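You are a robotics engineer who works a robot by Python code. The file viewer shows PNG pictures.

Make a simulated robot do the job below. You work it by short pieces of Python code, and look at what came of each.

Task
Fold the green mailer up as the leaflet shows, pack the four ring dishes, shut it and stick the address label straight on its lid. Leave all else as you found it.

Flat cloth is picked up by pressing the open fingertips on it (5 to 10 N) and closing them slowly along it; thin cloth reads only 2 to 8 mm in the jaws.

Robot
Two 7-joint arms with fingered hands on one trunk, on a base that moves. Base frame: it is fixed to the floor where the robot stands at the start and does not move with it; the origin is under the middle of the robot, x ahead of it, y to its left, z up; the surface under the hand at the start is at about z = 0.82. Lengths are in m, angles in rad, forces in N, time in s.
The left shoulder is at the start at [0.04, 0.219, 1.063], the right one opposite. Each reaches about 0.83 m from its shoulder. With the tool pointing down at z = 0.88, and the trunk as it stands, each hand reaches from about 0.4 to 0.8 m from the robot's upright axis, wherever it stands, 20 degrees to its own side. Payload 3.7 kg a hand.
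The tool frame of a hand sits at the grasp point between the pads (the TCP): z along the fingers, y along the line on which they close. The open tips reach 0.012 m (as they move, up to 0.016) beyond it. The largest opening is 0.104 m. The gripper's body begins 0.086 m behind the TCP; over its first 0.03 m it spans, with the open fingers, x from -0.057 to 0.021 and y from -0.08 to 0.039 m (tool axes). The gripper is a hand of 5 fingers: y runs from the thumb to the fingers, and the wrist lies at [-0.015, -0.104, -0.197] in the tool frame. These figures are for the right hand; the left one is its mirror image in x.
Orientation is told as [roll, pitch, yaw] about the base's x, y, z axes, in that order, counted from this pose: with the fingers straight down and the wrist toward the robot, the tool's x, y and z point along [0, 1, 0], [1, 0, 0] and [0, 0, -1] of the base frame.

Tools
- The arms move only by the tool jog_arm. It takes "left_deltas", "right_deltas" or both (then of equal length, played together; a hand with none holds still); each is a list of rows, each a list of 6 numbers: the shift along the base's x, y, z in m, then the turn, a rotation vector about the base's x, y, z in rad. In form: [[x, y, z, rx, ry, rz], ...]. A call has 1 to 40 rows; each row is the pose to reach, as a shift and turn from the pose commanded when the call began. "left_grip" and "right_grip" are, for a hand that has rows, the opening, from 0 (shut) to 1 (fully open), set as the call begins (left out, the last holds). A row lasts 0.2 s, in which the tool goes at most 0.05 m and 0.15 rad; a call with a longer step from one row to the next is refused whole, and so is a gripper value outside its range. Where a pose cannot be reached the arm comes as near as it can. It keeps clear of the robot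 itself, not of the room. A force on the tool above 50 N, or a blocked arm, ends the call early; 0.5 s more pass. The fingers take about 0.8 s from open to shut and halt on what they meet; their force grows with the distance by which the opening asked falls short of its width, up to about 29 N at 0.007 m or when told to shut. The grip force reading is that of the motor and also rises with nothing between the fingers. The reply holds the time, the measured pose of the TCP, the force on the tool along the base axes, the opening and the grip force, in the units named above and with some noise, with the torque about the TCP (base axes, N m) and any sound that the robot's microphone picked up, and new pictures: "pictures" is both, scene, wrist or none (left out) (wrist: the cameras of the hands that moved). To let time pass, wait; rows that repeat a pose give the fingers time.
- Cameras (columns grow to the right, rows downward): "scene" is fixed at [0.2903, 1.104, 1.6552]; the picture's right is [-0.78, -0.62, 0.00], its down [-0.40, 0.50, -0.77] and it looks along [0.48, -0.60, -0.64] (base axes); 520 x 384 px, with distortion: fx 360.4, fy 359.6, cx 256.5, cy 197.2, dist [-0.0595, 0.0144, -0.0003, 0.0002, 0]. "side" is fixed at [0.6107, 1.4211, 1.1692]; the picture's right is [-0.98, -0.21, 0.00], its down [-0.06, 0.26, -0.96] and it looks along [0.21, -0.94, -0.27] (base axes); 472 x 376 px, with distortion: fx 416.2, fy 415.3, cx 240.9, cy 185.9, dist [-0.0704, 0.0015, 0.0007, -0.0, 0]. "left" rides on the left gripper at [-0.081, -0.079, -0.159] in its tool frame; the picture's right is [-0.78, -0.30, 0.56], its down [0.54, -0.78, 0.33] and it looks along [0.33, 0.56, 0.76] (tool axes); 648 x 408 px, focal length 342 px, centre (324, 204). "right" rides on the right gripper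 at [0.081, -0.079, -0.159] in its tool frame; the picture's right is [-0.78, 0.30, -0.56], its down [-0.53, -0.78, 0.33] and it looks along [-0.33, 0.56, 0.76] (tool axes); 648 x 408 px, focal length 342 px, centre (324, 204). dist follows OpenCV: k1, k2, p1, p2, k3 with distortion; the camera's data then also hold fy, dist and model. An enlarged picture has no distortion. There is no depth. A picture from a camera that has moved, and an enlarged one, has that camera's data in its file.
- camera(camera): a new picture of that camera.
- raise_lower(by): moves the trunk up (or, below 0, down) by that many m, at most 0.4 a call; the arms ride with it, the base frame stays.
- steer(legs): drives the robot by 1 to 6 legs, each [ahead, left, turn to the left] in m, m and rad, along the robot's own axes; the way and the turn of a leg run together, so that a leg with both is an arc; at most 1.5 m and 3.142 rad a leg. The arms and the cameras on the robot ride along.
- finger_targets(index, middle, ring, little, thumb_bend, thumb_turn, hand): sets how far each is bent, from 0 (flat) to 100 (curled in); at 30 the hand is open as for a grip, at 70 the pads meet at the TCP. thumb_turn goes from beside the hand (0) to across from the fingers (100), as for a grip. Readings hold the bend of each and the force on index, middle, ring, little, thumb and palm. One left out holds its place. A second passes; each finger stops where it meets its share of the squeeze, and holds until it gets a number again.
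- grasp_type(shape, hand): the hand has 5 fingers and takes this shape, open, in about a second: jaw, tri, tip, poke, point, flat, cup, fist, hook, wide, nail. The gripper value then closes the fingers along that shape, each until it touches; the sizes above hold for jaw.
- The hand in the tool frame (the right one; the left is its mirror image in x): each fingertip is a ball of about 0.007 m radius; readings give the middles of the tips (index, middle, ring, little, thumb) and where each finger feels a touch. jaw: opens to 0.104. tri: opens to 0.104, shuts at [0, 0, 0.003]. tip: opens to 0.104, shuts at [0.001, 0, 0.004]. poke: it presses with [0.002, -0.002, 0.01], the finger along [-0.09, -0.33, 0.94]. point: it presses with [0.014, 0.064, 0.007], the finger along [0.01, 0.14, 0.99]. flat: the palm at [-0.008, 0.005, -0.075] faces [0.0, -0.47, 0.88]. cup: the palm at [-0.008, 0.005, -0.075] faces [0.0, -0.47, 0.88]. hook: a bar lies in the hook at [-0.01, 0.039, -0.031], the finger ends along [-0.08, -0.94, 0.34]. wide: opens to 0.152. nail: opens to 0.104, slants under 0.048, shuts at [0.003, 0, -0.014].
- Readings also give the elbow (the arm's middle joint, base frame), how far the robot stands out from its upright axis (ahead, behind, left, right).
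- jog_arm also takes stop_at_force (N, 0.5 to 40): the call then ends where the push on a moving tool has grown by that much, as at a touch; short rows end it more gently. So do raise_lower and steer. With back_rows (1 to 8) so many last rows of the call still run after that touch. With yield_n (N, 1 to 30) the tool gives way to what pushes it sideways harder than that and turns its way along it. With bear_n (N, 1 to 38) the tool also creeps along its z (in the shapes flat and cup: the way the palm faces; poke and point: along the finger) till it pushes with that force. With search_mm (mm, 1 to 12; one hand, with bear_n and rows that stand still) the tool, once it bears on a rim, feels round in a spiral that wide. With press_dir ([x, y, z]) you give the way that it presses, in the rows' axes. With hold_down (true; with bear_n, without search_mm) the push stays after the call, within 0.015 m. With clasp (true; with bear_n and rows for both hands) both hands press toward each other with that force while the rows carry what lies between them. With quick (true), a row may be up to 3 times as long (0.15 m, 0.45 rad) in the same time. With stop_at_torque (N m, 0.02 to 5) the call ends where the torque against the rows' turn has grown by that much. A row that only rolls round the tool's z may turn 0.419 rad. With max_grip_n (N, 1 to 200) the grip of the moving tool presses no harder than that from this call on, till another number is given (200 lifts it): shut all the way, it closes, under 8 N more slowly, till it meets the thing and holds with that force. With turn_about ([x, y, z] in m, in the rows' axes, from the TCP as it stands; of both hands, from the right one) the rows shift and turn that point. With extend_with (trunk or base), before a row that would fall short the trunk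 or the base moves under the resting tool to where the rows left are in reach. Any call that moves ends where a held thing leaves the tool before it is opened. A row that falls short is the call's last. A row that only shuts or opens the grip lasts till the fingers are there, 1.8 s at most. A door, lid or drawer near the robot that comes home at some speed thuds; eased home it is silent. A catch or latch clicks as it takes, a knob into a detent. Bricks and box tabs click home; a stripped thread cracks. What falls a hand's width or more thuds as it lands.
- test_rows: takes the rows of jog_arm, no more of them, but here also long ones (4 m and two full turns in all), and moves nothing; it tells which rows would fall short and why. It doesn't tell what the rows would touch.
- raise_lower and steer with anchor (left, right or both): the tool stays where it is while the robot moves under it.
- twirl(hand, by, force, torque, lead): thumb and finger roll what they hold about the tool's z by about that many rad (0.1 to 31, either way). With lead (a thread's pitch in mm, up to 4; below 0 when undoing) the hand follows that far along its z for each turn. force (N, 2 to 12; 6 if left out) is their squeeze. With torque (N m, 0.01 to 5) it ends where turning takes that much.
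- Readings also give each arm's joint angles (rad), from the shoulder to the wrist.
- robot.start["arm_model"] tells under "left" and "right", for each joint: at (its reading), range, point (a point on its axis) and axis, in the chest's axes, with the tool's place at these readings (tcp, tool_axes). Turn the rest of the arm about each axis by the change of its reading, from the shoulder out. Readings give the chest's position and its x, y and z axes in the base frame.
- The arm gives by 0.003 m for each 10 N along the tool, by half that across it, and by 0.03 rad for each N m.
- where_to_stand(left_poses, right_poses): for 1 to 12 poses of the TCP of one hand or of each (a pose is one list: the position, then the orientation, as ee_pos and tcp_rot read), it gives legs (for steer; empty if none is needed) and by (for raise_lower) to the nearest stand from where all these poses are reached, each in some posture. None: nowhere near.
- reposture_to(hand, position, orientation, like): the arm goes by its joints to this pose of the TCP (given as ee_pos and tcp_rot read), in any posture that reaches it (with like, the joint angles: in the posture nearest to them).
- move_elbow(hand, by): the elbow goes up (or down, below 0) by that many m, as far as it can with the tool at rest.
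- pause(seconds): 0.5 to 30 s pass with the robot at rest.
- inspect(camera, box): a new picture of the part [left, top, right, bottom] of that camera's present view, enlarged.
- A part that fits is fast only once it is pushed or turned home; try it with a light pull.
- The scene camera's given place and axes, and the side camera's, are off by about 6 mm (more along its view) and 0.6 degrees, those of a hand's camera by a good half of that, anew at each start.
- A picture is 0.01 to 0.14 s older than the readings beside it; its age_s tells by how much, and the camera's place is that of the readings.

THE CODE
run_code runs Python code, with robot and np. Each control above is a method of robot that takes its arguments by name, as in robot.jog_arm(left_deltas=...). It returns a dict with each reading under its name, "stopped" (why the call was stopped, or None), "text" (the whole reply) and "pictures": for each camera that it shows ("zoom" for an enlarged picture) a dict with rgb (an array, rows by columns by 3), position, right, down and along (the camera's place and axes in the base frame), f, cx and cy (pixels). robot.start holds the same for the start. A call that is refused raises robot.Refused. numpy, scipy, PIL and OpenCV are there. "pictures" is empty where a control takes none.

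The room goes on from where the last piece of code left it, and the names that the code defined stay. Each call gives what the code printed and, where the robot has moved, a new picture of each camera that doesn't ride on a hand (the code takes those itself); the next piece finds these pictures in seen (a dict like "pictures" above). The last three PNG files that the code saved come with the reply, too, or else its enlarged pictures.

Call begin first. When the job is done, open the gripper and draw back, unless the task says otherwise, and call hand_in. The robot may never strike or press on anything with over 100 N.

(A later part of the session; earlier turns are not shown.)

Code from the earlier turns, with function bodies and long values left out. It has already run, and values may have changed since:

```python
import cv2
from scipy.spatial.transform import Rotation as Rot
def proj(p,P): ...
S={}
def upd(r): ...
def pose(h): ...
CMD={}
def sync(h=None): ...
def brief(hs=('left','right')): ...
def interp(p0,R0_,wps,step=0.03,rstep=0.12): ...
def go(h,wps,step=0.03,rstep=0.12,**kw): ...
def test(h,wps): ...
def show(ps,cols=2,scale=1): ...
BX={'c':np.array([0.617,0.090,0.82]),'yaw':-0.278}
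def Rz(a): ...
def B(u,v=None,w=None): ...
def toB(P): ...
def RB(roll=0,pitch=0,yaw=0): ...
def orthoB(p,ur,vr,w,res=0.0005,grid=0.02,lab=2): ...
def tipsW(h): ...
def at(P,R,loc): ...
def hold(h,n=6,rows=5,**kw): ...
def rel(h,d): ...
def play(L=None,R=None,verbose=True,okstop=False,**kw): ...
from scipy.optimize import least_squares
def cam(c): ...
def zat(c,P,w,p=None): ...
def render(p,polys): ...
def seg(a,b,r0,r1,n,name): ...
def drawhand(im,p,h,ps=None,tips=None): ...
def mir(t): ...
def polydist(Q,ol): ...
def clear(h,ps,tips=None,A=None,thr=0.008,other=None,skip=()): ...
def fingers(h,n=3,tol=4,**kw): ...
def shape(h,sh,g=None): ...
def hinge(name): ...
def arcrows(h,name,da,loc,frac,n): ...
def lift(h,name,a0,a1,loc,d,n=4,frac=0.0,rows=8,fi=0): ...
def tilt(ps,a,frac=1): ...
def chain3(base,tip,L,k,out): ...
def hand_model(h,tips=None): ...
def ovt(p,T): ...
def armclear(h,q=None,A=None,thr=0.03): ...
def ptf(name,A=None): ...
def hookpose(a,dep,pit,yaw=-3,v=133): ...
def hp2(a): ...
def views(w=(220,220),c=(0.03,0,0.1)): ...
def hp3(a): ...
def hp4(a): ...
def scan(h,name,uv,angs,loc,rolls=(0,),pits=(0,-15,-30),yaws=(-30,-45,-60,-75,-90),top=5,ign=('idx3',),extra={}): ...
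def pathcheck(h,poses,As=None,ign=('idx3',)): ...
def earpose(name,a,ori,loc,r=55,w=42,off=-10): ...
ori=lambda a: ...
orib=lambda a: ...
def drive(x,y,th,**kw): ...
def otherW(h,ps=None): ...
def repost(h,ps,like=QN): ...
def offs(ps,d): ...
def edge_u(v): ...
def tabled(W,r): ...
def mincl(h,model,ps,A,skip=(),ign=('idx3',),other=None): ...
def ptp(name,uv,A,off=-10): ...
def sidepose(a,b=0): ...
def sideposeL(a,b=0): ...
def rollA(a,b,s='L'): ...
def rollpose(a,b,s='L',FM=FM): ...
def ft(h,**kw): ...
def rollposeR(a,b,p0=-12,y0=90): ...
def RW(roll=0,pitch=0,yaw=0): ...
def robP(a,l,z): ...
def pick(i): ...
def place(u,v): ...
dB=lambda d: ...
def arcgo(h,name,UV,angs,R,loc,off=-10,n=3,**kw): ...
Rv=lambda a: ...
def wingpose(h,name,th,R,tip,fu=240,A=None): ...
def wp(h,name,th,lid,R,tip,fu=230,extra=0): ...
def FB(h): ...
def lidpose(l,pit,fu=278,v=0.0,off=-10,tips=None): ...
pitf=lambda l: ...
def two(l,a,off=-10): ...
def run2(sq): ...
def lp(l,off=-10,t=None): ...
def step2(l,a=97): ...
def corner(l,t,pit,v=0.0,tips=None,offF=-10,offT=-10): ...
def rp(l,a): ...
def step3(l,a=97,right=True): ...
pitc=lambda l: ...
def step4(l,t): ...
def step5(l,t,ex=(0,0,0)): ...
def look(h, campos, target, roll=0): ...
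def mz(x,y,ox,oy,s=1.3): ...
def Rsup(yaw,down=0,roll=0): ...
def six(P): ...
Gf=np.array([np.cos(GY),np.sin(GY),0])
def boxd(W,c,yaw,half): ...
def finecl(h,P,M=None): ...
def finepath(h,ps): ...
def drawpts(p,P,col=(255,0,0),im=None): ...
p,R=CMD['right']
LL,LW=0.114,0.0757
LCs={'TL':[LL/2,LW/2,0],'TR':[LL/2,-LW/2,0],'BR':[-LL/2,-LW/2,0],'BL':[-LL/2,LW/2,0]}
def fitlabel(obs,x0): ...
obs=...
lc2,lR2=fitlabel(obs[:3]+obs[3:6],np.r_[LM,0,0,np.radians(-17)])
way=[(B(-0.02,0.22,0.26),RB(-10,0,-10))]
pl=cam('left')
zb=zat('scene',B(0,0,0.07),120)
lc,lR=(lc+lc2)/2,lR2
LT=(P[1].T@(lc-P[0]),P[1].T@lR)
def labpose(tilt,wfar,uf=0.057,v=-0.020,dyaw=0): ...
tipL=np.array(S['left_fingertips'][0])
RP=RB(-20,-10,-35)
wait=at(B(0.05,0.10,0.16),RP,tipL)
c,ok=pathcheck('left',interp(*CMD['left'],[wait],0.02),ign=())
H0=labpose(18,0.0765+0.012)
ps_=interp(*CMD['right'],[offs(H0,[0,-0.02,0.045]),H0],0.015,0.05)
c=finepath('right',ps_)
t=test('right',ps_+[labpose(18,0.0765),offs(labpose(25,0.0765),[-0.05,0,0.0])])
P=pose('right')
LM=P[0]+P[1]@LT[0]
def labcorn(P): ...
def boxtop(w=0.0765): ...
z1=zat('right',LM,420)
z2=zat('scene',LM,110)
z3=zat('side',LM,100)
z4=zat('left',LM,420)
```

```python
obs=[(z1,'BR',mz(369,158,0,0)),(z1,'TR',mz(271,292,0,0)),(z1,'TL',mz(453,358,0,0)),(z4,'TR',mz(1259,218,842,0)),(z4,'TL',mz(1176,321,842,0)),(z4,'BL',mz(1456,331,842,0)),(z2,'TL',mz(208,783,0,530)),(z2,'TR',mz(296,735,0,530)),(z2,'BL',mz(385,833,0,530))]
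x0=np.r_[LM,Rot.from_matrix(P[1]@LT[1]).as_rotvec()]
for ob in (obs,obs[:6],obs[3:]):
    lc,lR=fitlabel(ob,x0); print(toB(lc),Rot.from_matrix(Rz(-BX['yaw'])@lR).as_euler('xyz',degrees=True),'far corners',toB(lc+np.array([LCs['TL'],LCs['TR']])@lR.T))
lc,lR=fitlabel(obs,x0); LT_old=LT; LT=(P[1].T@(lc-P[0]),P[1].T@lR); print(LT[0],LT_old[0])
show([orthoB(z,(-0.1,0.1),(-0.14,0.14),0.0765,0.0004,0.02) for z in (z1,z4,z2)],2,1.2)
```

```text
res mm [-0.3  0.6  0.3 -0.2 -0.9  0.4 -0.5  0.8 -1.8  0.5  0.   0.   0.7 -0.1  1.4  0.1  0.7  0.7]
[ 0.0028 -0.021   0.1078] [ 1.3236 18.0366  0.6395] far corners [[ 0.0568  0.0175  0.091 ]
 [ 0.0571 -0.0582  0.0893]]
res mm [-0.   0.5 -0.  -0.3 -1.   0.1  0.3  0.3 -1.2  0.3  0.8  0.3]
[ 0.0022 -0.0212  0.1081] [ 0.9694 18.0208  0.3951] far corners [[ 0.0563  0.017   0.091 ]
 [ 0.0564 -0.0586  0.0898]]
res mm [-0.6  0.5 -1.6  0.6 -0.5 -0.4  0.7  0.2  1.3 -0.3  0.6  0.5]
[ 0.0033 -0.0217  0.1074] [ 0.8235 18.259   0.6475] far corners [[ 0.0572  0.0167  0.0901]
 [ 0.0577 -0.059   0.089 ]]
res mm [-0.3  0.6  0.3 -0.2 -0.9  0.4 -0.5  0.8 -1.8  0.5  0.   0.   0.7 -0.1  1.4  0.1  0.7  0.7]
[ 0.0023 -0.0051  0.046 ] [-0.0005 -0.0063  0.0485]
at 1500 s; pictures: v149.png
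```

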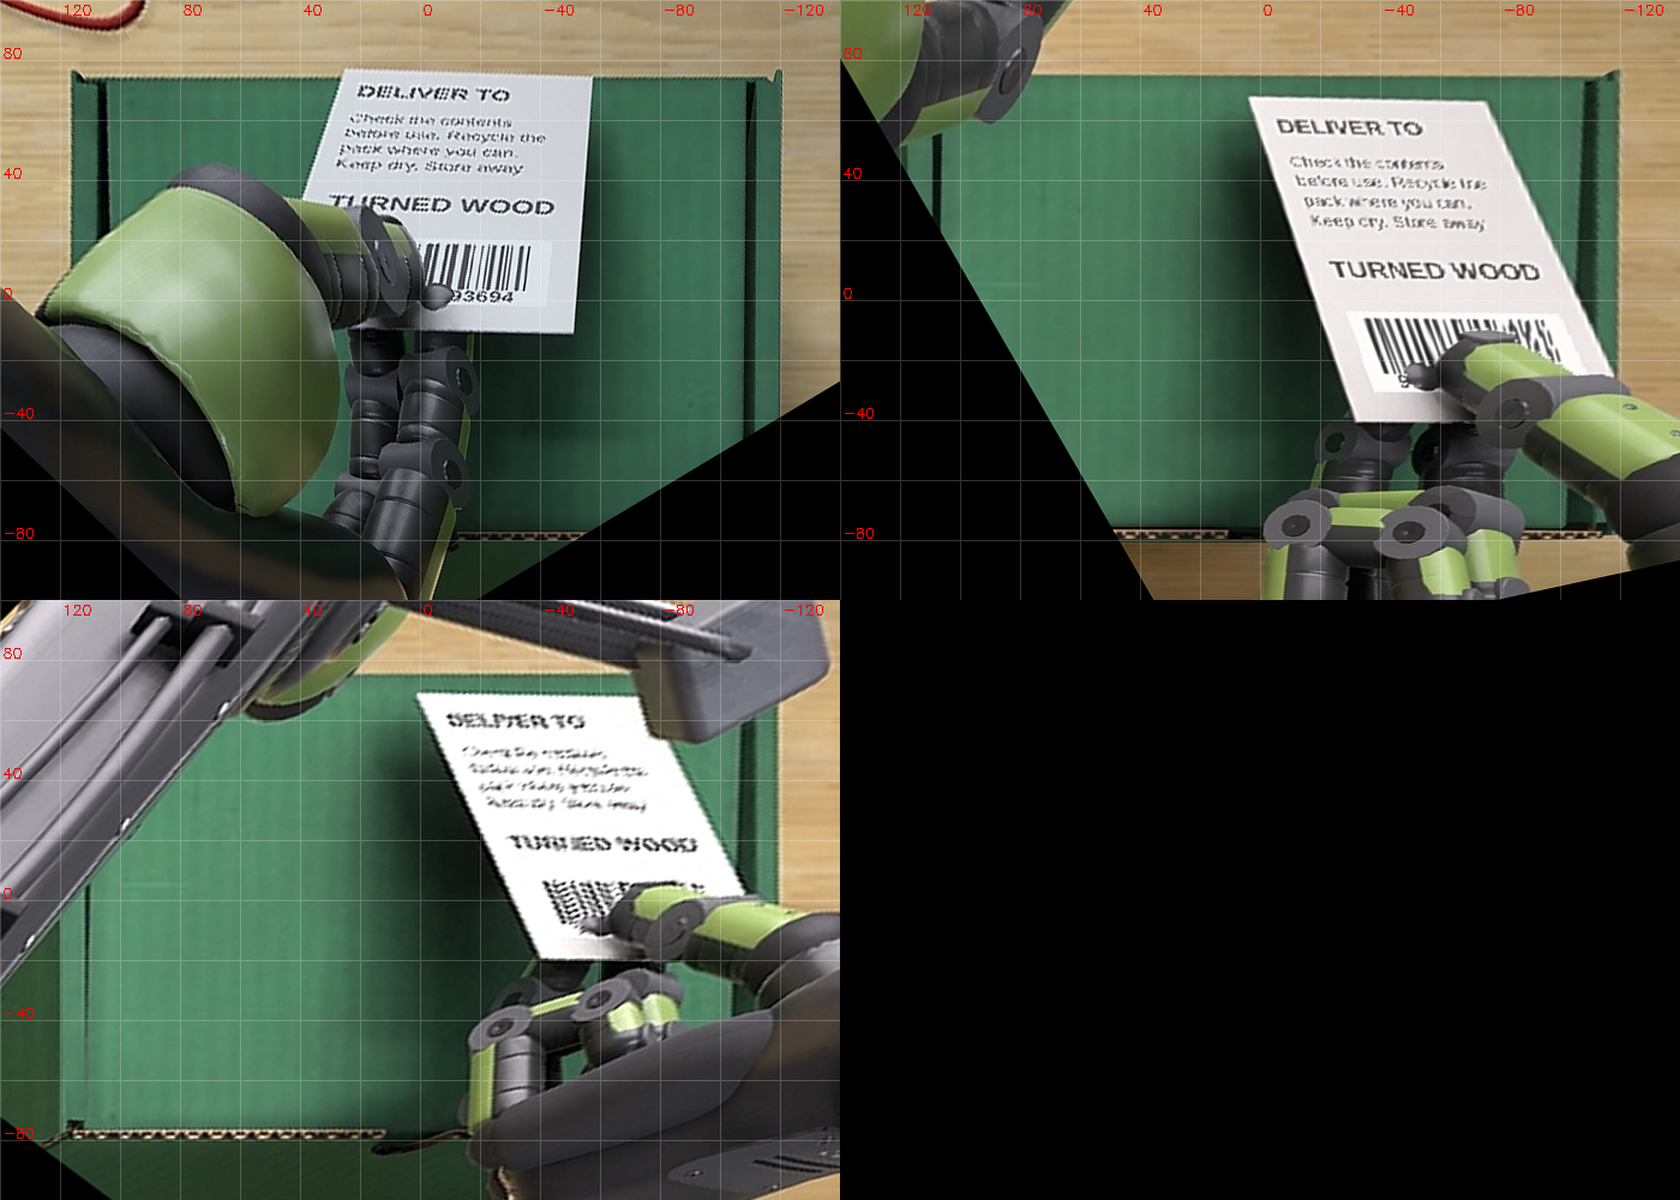

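```python
act=pose('right'); off=CMD['right'][0]-act[0]; Roff=CMD['right'][1]@act[1].T; print(off,Rot.from_matrix(Roff).as_rotvec())
def LPc(t,w): 
    p,R=labpose(t,w,uf=0.0558,v=-0.020,dyaw=-0.003); return (p+off*0.5,R)
go('right',[LPc(17,0.085)],step=0.003); upd(robot.pause(seconds=0.5))
def labstate():
    P=pose('right'); print('corners',toB(np.array(labcorn(P))).round(4).tolist(),FB('right'),S['right_finger forces'])
labstate()
go('right',[LPc(17,0.0760)],step=0.0015,stop_at_force=2.5,okstop=True); upd(robot.pause(seconds=0.5)); labstate()
P=pose('right'); LM=P[0]+P[1]@LT[0]
z1=zat('right',LM,420); z2=zat('scene',LM,80); z3=zat('side',LM,70); z4=zat('left',LM,300)
show([drawpts(z1,labcorn(P)),z4,z2,z3],2,1.3)
```

```text
[-0.0033 -0.0005 -0.0016] [ 0.001   0.0059 -0.0015]
corners [[0.0561, 0.0172, 0.0852], [0.0556, -0.0585, 0.0848], [-0.0535, -0.0579, 0.1181], [-0.0529, 0.0178, 0.1184]] [-0.1  0.4 -0.5] [5.4, 5.8, 0.0, 0.0, 11.2, 0.0]
corners [[0.0544, 0.0168, 0.0748], [0.0539, -0.0589, 0.0744], [-0.0551, -0.0582, 0.1077], [-0.0546, 0.0175, 0.108]] [-0.2 -0.4  0.4] [5.4, 5.6, 0.0, 0.0, 11.0, 0.0]
at 1504 s; pictures: scene, side, v150.png
```

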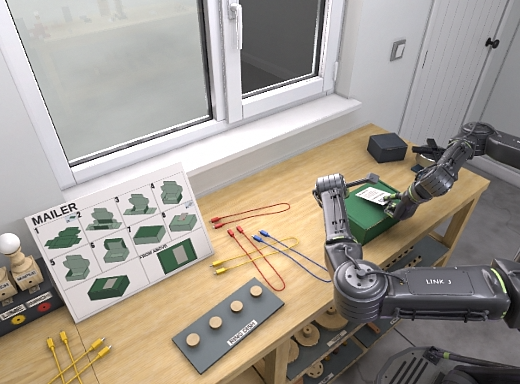

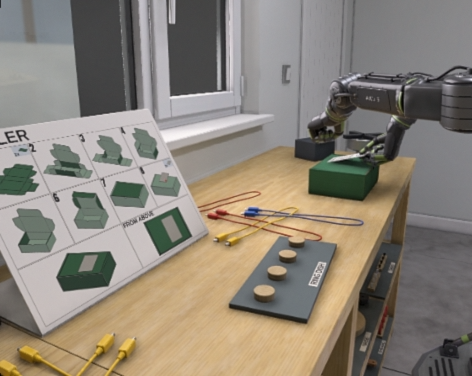

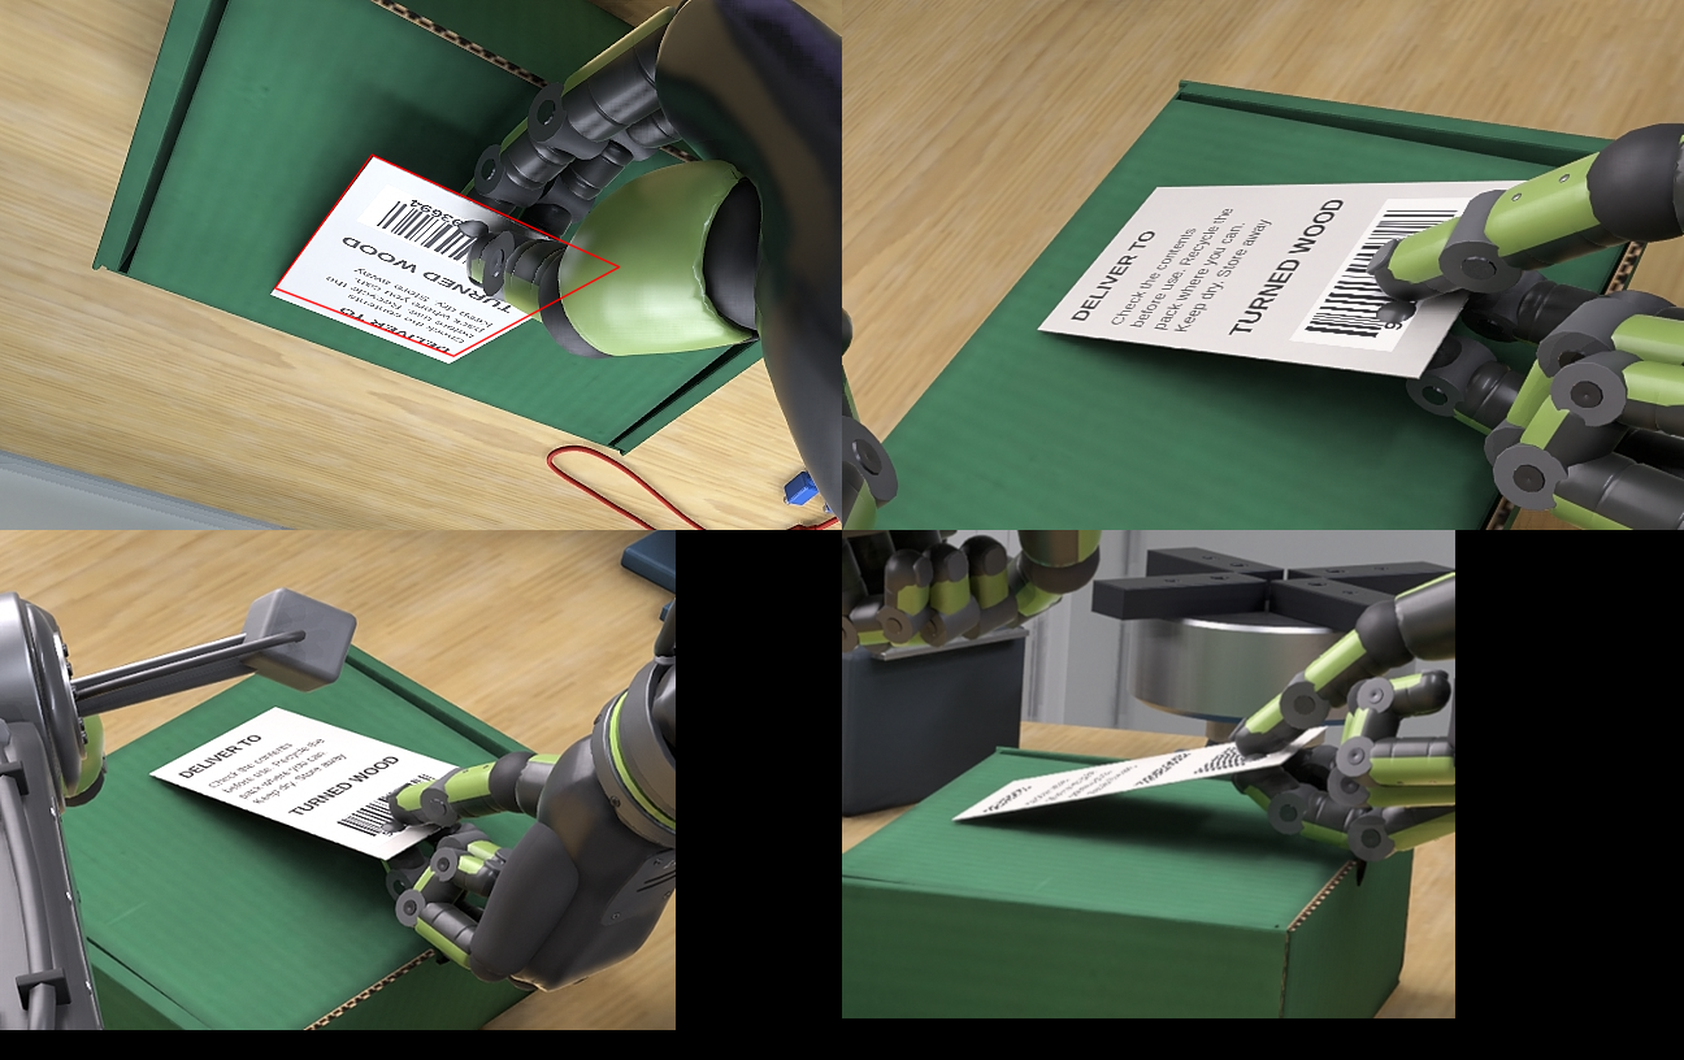

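```python
M=hand_model('left'); O=otherW('left')
for R_ in [(-20,-10,-35),(-20,-10,-60),(-10,-10,-75),(0,-15,-90),(-30,-10,-20)]:
    Pp=at(B(0.049,-0.020,0.086),RB(*R_),tipL); W=Pp[0]+M[0]@Pp[1].T
    d=(np.linalg.norm(W[:,None]-O[0],axis=-1)-O[1]).min(1)-M[1]
    print(R_,round(d.min(),3),M[2][d.argmin()],test('left',Pp).split('\n')[0][:100])
RP=RB(-15,-12,-65)
ab=at(B(0.049,-0.020,0.10),RP,tipL); ps_=interp(*CMD['left'],[offs(ab,[0,0.03,0.03]),ab],0.015); c,ok=pathcheck('left',ps_); assert ok and c>0.01
play(L=ps_); upd(robot.pause(seconds=0.5)); t=toB(tipsW('left'))[0]; print(t,armclear('left'))
go('left',rel('left',[0.049-t[0],-0.020-t[1],0])); upd(robot.pause(seconds=0.5)); print(toB(tipsW('left'))[0])
show([zat('right',LM,420),zat('side',LM,70),zat('scene',LM,80),cam('left')],2,1.3)
```

```text
(-20, -10, -35) 0.015 cam every row is in reach
(-20, -10, -60) 0.054 th2 every row is in reach
(-10, -10, -75) 0.066 th2 every row is in reach
(0, -15, -90) 0.074 idx2 every row is in reach
(-30, -10, -20) 0.0 cam every row is in reach
  check left 14.7 ('idx3-lid', 8) every row is in reach
[ 0.0494 -0.0202  0.0988] {}
[ 0.0484 -0.0198  0.0996]
at 1508 s; pictures: scene, side, v151.png
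```

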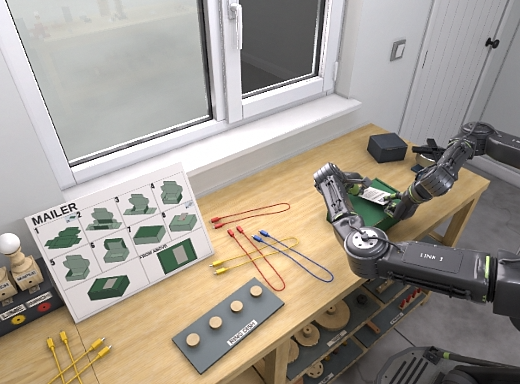

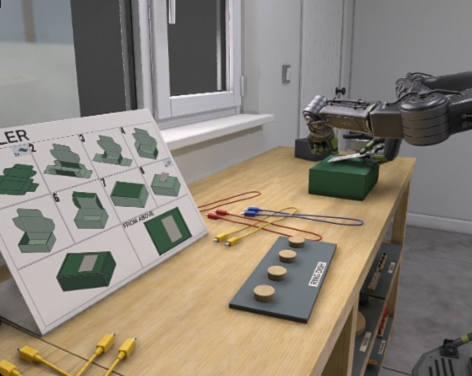

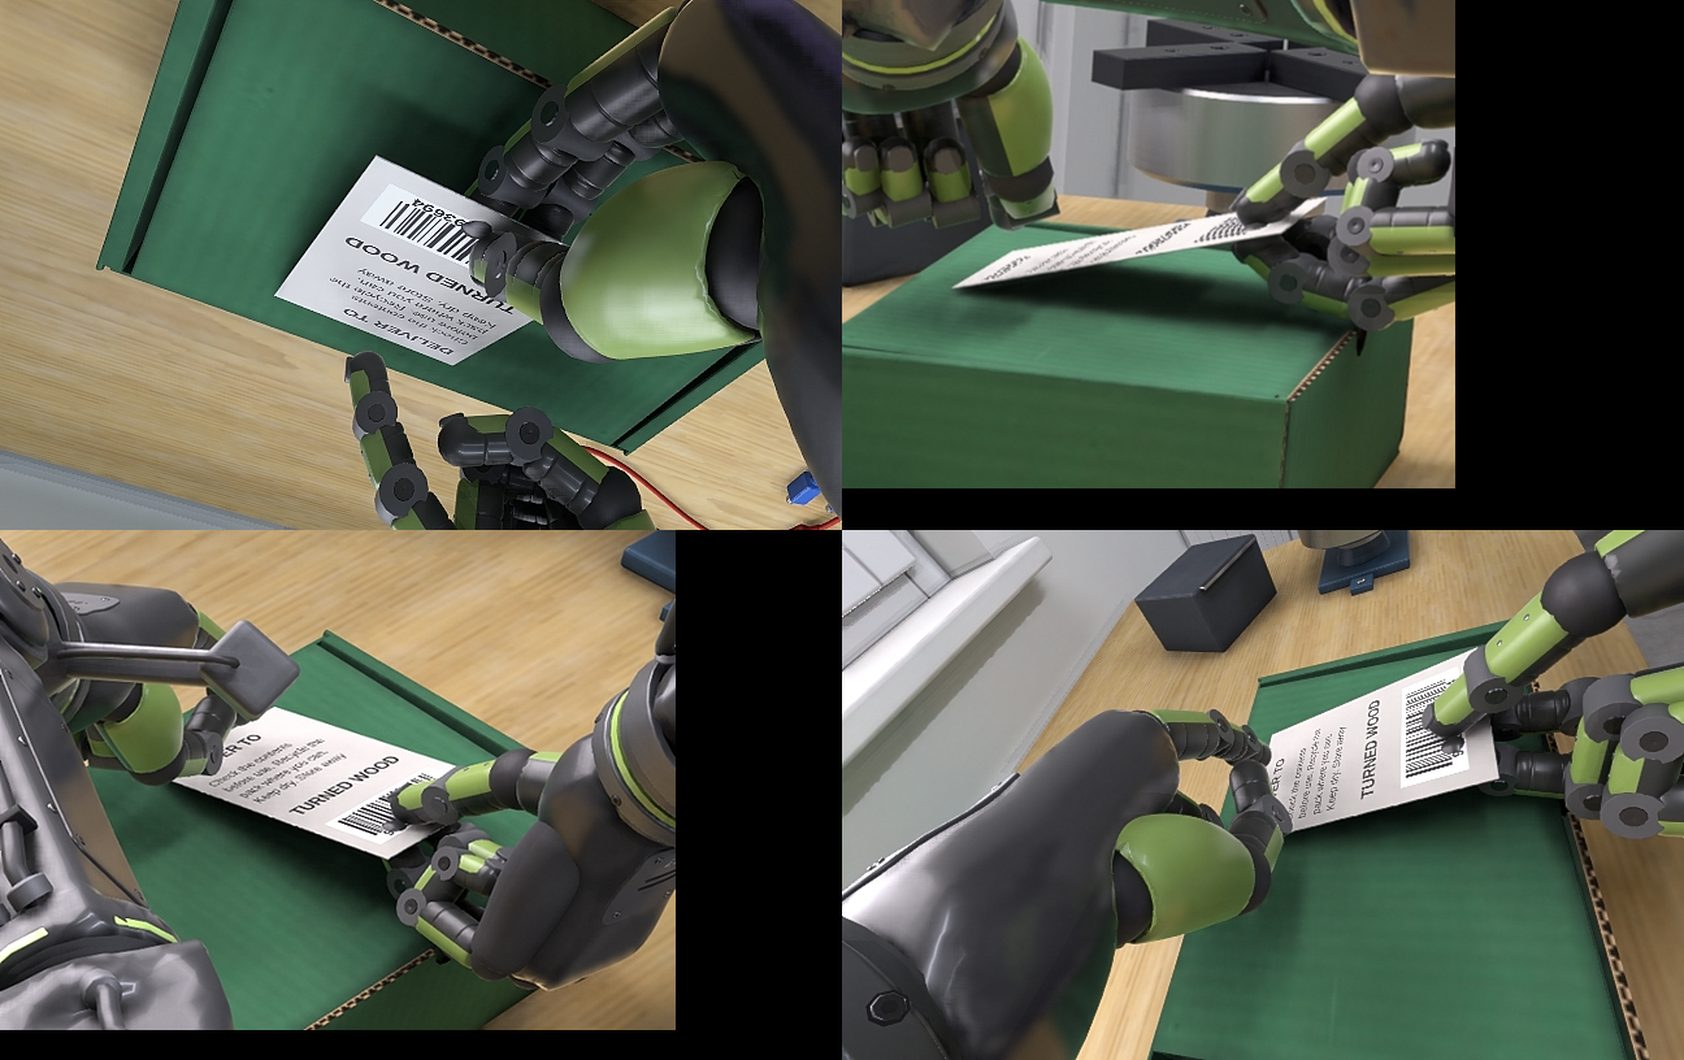

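```python
go('left',rel('left',[-0.003,0,-0.006]),step=0.003)
r=go('left',rel('left',[0,0,-0.016]),step=0.001,stop_at_force=2,okstop=True); upd(robot.pause(seconds=0.6))
print(toB(tipsW('left'))[0],FB('left'),S['left_finger forces'],FB('right'),S['right_finger forces'])
for k in range(4):
    if S['left_finger forces'][0]>2.2: break
    go('left',[rel('left',[0,0,-0.001])]); upd(robot.pause(seconds=0.5)); print(toB(tipsW('left'))[0],FB('left'),S['left_finger forces'])
show([zat('right',LM,420),zat('side',LM,70),zat('scene',LM,80),cam('left')],2,1.3)
```

```text
>> stopped in row 12 (left hand): the force on the tool changed by as much as was asked; the commanded pose now lies on the row's line, as far along as the tool got
[ 0.045  -0.021   0.0859] [ 0.2 -0.5  1.5] [0.6, 0.0, 0.0, 0.0, 0.0, 0.0] [-1.1  0.3  0. ] [5.2, 5.7, 0.0, 0.1, 11.0, 0.0]
[ 0.0452 -0.0198  0.085 ] [0.1 1.6 3.7] [2.8, 0.1, 0.1, 0.1, 0.0, 0.0]
at 1513 s; pictures: scene, side, v152.png
```

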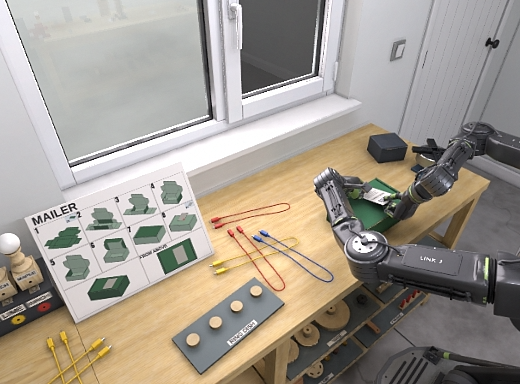

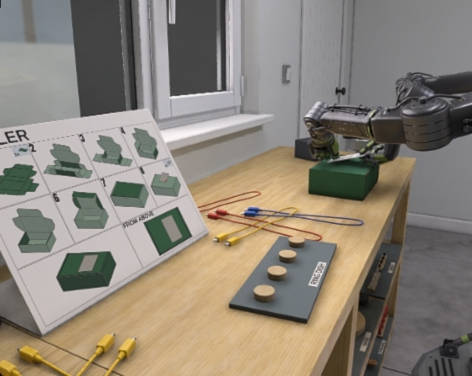

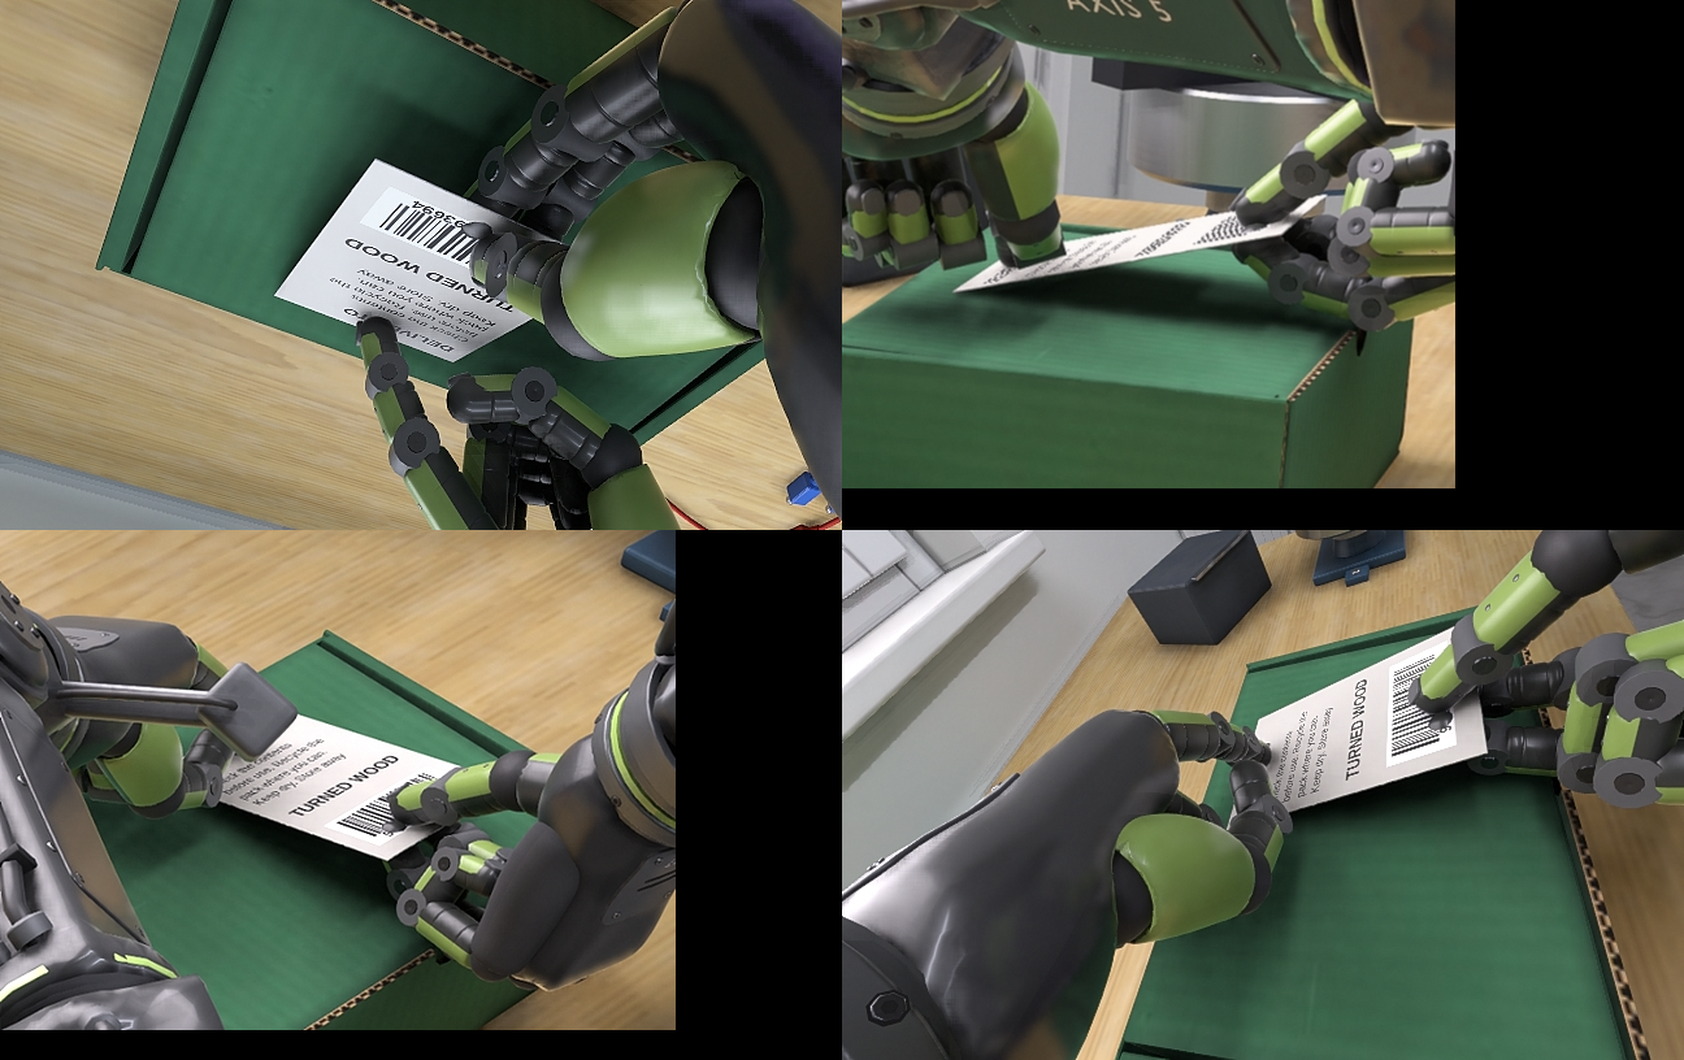

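```python
hold('left',3,rows=4,press_dir=[0,0,-1])
print(S['right_bend']); tb=S['right_bend'][4]
ft('right',thumb_bend=int(tb-18)); sync('right'); print(toB(tipsW('right'))[[0,1,4]])
i0=zat('side',LM,70)
for k in range(4):
    go('right',rel('right',[-0.004,0,-0.0003]),step=0.002,okstop=True); print(toB(tipsW('right'))[0],S['right_finger forces'],FB('right'),S['left_finger forces'][0])
show([i0,zat('side',LM,70),zat('right',LM,420),cam('left')],2,1.3)
```

```text
left pos [0.5932 0.2012 0.8868] rpy [-0.27  -0.213 -1.387] F [0.9, 0.1, 2.3] w 0.0002 ff [2.8, 0.0, 0.0, 0.0, 0.0, 0.0]
[70.0, 70.0, 100.0, 100.0, 70.0, 100.0]
[70.0, 70.0, 100.0, 100.0, 58.0, 100.0] [0.3, 0.2, 0.0, 0.0, 0.1, 0.0] [-0.4, -0.1, -0.8] 0.0186 []
[[-0.0436 -0.0211  0.0964]
 [-0.0425 -0.0028  0.0972]
 [-0.0298 -0.0119  0.1265]]
[-0.0472 -0.0216  0.0995] [0.2, 0.0, 0.1, 0.0, 0.1, 0.0] [-0.3 -0.3 -0.4] 2.8
[-0.049  -0.0213  0.0984] [0.3, 0.1, 0.0, 0.0, 0.0, 0.1] [-0.  -0.7  0.5] 3.1
[-0.0538 -0.0215  0.099 ] [0.2, 0.1, 0.0, 0.0, 0.1, 0.0] [ 0.4 -0.2 -0.5] 2.8
[-0.059  -0.0211  0.0972] [0.1, 0.2, 0.0, 0.1, 0.1, 0.1] [-0.2 -0.4 -1.1] 2.6
at 1520 s; pictures: scene, side, v153.png
```

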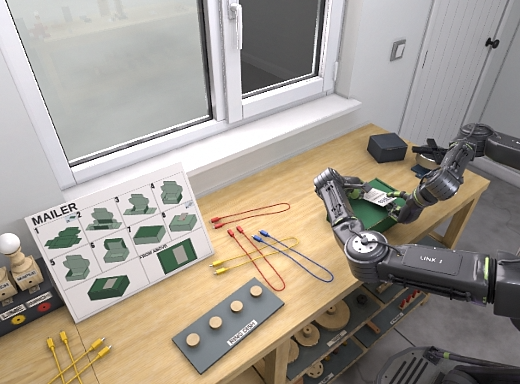

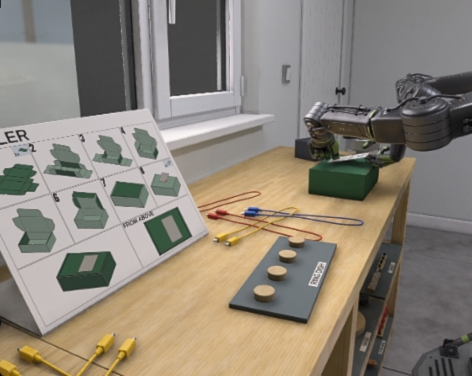

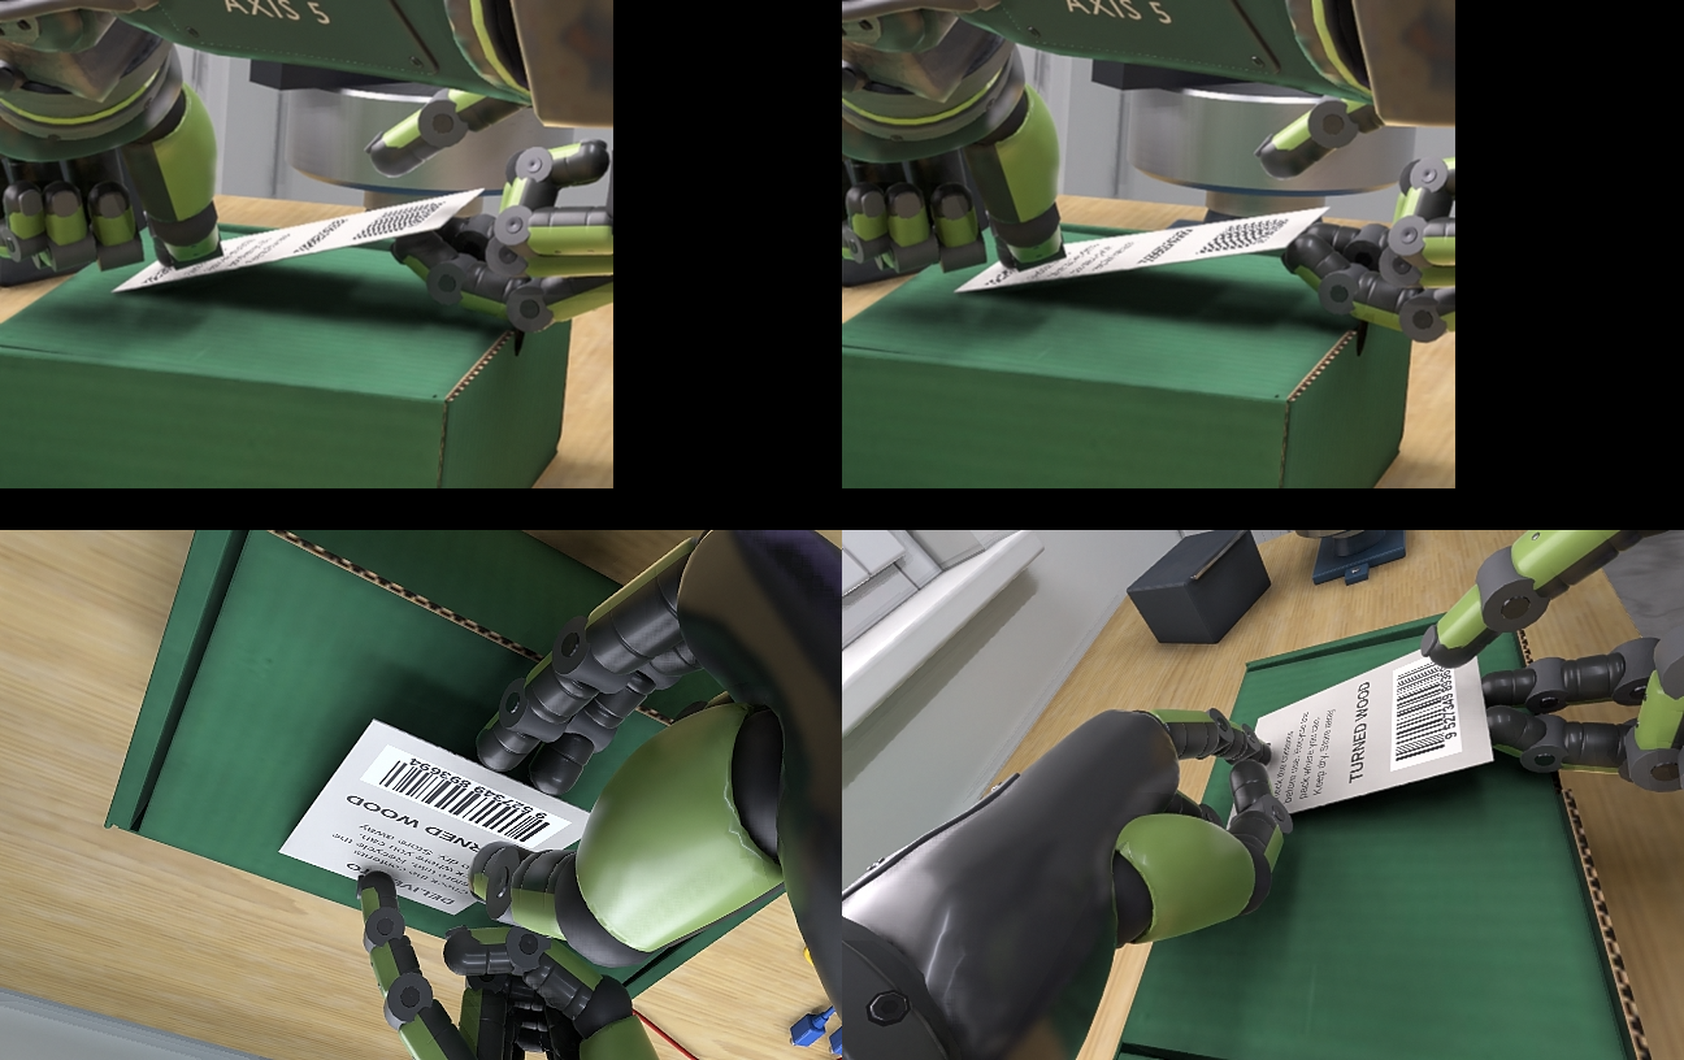

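```python
go('right',rel('right',[-0.001,0,-0.003]),step=0.0015,okstop=True); print(toB(tipsW('right'))[0],S['right_finger forces'])
for k in range(4):
    go('right',rel('right',[-0.003,0,-0.0005]),step=0.0015,okstop=True); print(toB(tipsW('right'))[0],S['right_finger forces'],FB('right'),S['left_finger forces'][0])
go('right',[rel('right',[-0.01,0,0.01]),rel('right',[-0.012,-0.03,0.06])],step=0.012)
upd(robot.pause(seconds=1)); brief()
LM=B(0,-0.02,0.077)
show([zat('scene',LM,80),zat('side',LM,70),zat('right',LM,420),cam('left')],2,1.3)
```

```text
[-0.0589 -0.0207  0.095 ] [0.3, 0.2, 0.0, 0.1, 0.1, 0.0]
[-0.0629 -0.0201  0.0943] [0.0, 0.2, 0.0, 0.0, 0.0, 0.0] [-0.8 -0.1 -0.7] 2.3
[-0.0669 -0.0211  0.0942] [0.1, 0.0, 0.0, 0.1, 0.0, 0.0] [0.4 0.4 0. ] 1.1
[-0.0697 -0.0211  0.0935] [0.0, 0.0, 0.0, 0.0, 0.0, 0.0] [0.1 0.5 0.1] 2.3
[-0.0717 -0.0235  0.0938] [0.0, 0.0, 0.0, 0.1, 0.0, 0.0] [ 0.  -0.4  0.2] 2.4
left pos [0.5938 0.2004 0.8827] rpy [-0.272 -0.214 -1.387] F [1.0, -1.6, 3.9] w 0.0001 ff [3.6, 0.0, 0.1, 0.0, 0.1, 0.1]
right pos [0.4611 0.1511 0.9793] rpy [-0.06   1.175  2.676] F [0.6, -0.7, -0.5] w 0.0226 ff [0.1, 0.0, 0.0, 0.0, 0.1, 0.0]
at 1528 s; pictures: scene, side, v154.png
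```

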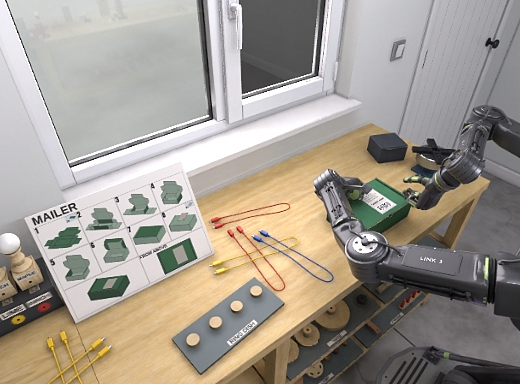

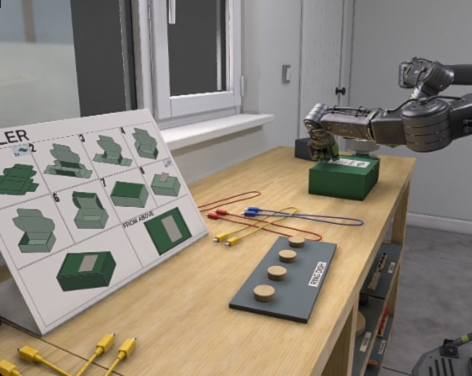

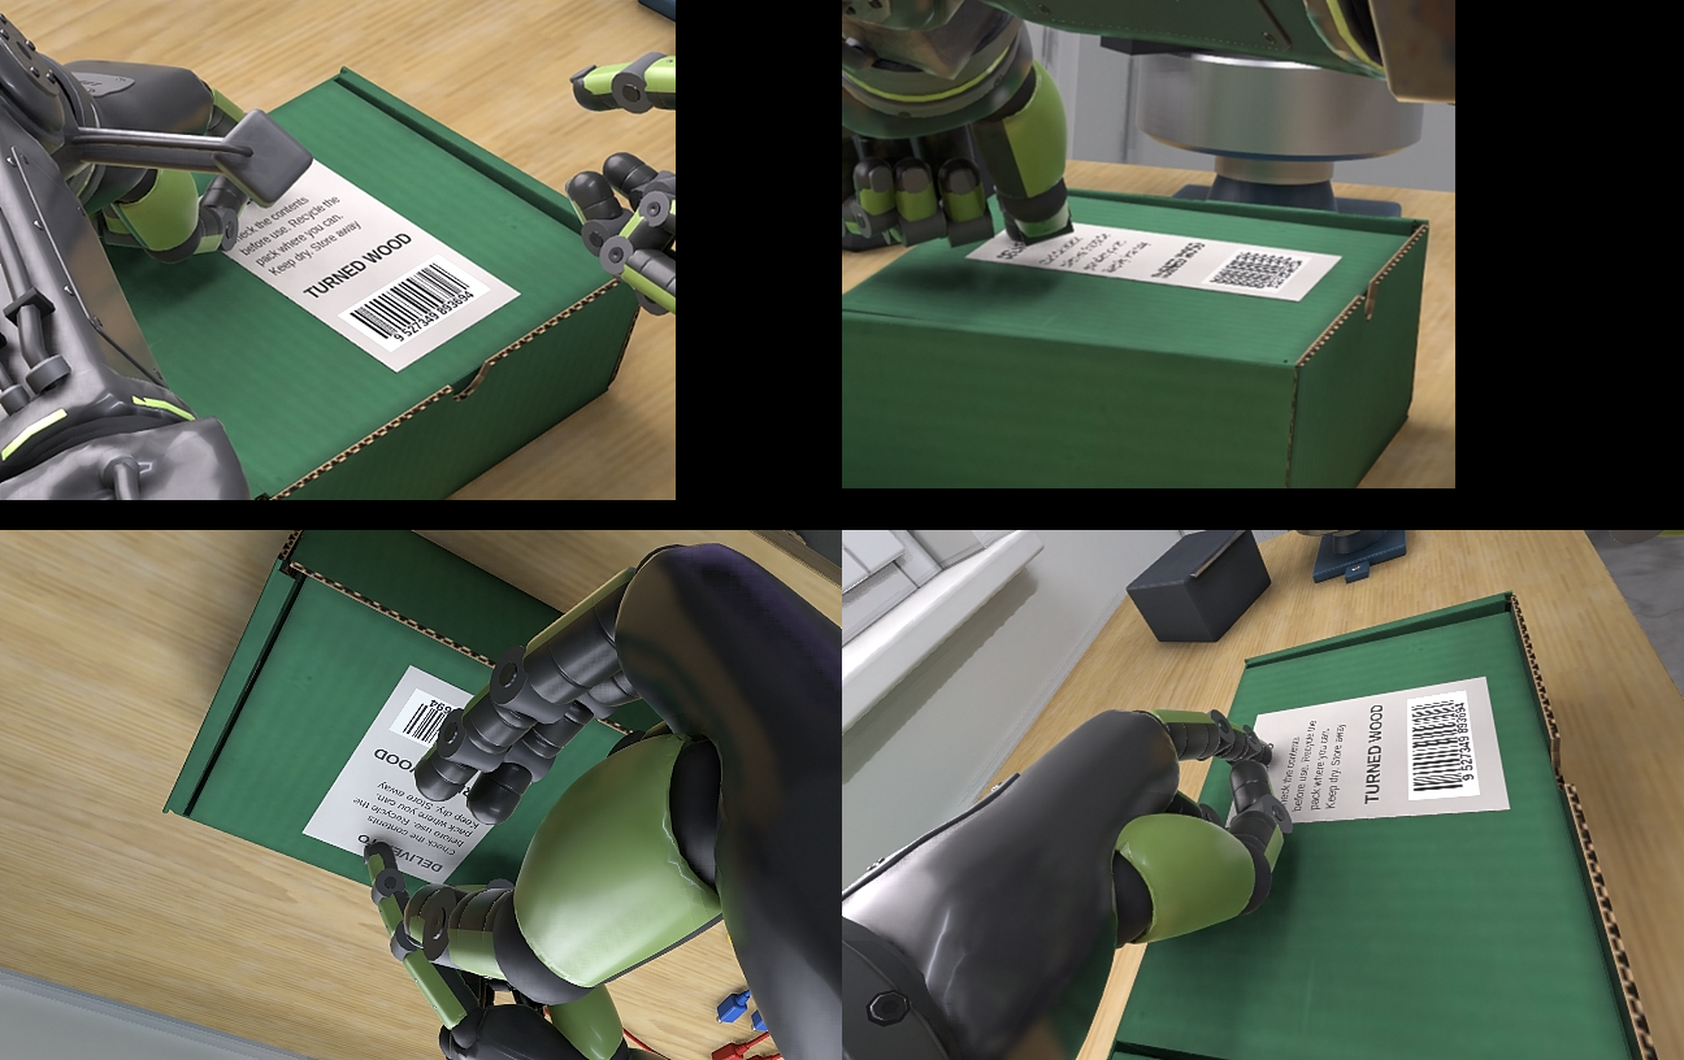

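```python
way=[(B(-0.06,-0.16,0.2),Rsup(BX['yaw'],25))]
ps_=interp(*CMD['right'],way,0.025); c=finepath('right',ps_); assert c>10 and test('right',ps_).startswith('every'); play(R=ps_)
sync('left'); go('left',rel('left',[0,0,0.012]),step=0.003,okstop=True)
go('left',[at(B(0.04,0.10,0.17),RP,tipL)],step=0.025)
def measure_label(p):
    res=0.0002; im=orthoB(p,(-0.1,0.1),(-0.14,0.14),0.0748,res,0); a=im.astype(float)
    m=((a.min(2)>110)&(a[...,2]>0.8*a[...,0])).astype(np.uint8); m=cv2.morphologyEx(m,cv2.MORPH_CLOSE,np.ones((15,15),np.uint8))
    cs,_=cv2.findContours(m,cv2.RETR_EXTERNAL,cv2.CHAIN_APPROX_NONE); c=max(cs,key=cv2.contourArea); rc=cv2.minAreaRect(c); bx=cv2.boxPoints(rc)
    print('centre u,v mm',round(100-rc[0][1]*0.2,1),round(140-rc[0][0]*0.2,1),'size',np.round(np.array(rc[1])*0.2,1),'angle',round(((rc[2]+45)%90)-45,2))
    return orthoB(p,(-0.1,0.1),(-0.14,0.14),0.0748,0.0004,0.02)
zl_=zat('left',LM,480); zs_=zat('scene',LM,110)
show([measure_label(zl_),measure_label(zs_)],2,1.3)
```

```text
{'jawA': (238, 'idx3'), 'jawB': (195, 'idx3'), 'body': (218, 'idx3'), 'foot': (244, 'idx3'), 'disp': (295, 'idx3'), 'table': (140, 'mid1'), 'box': (66, 'mid2')}
centre u,v mm -1.3 -20.7 size [ 78.1 117.4] angle 1.97
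centre u,v mm -1.6 -20.1 size [ 77.5 118.7] angle 1.73
at 1532 s; pictures: scene, side, v155.png
```

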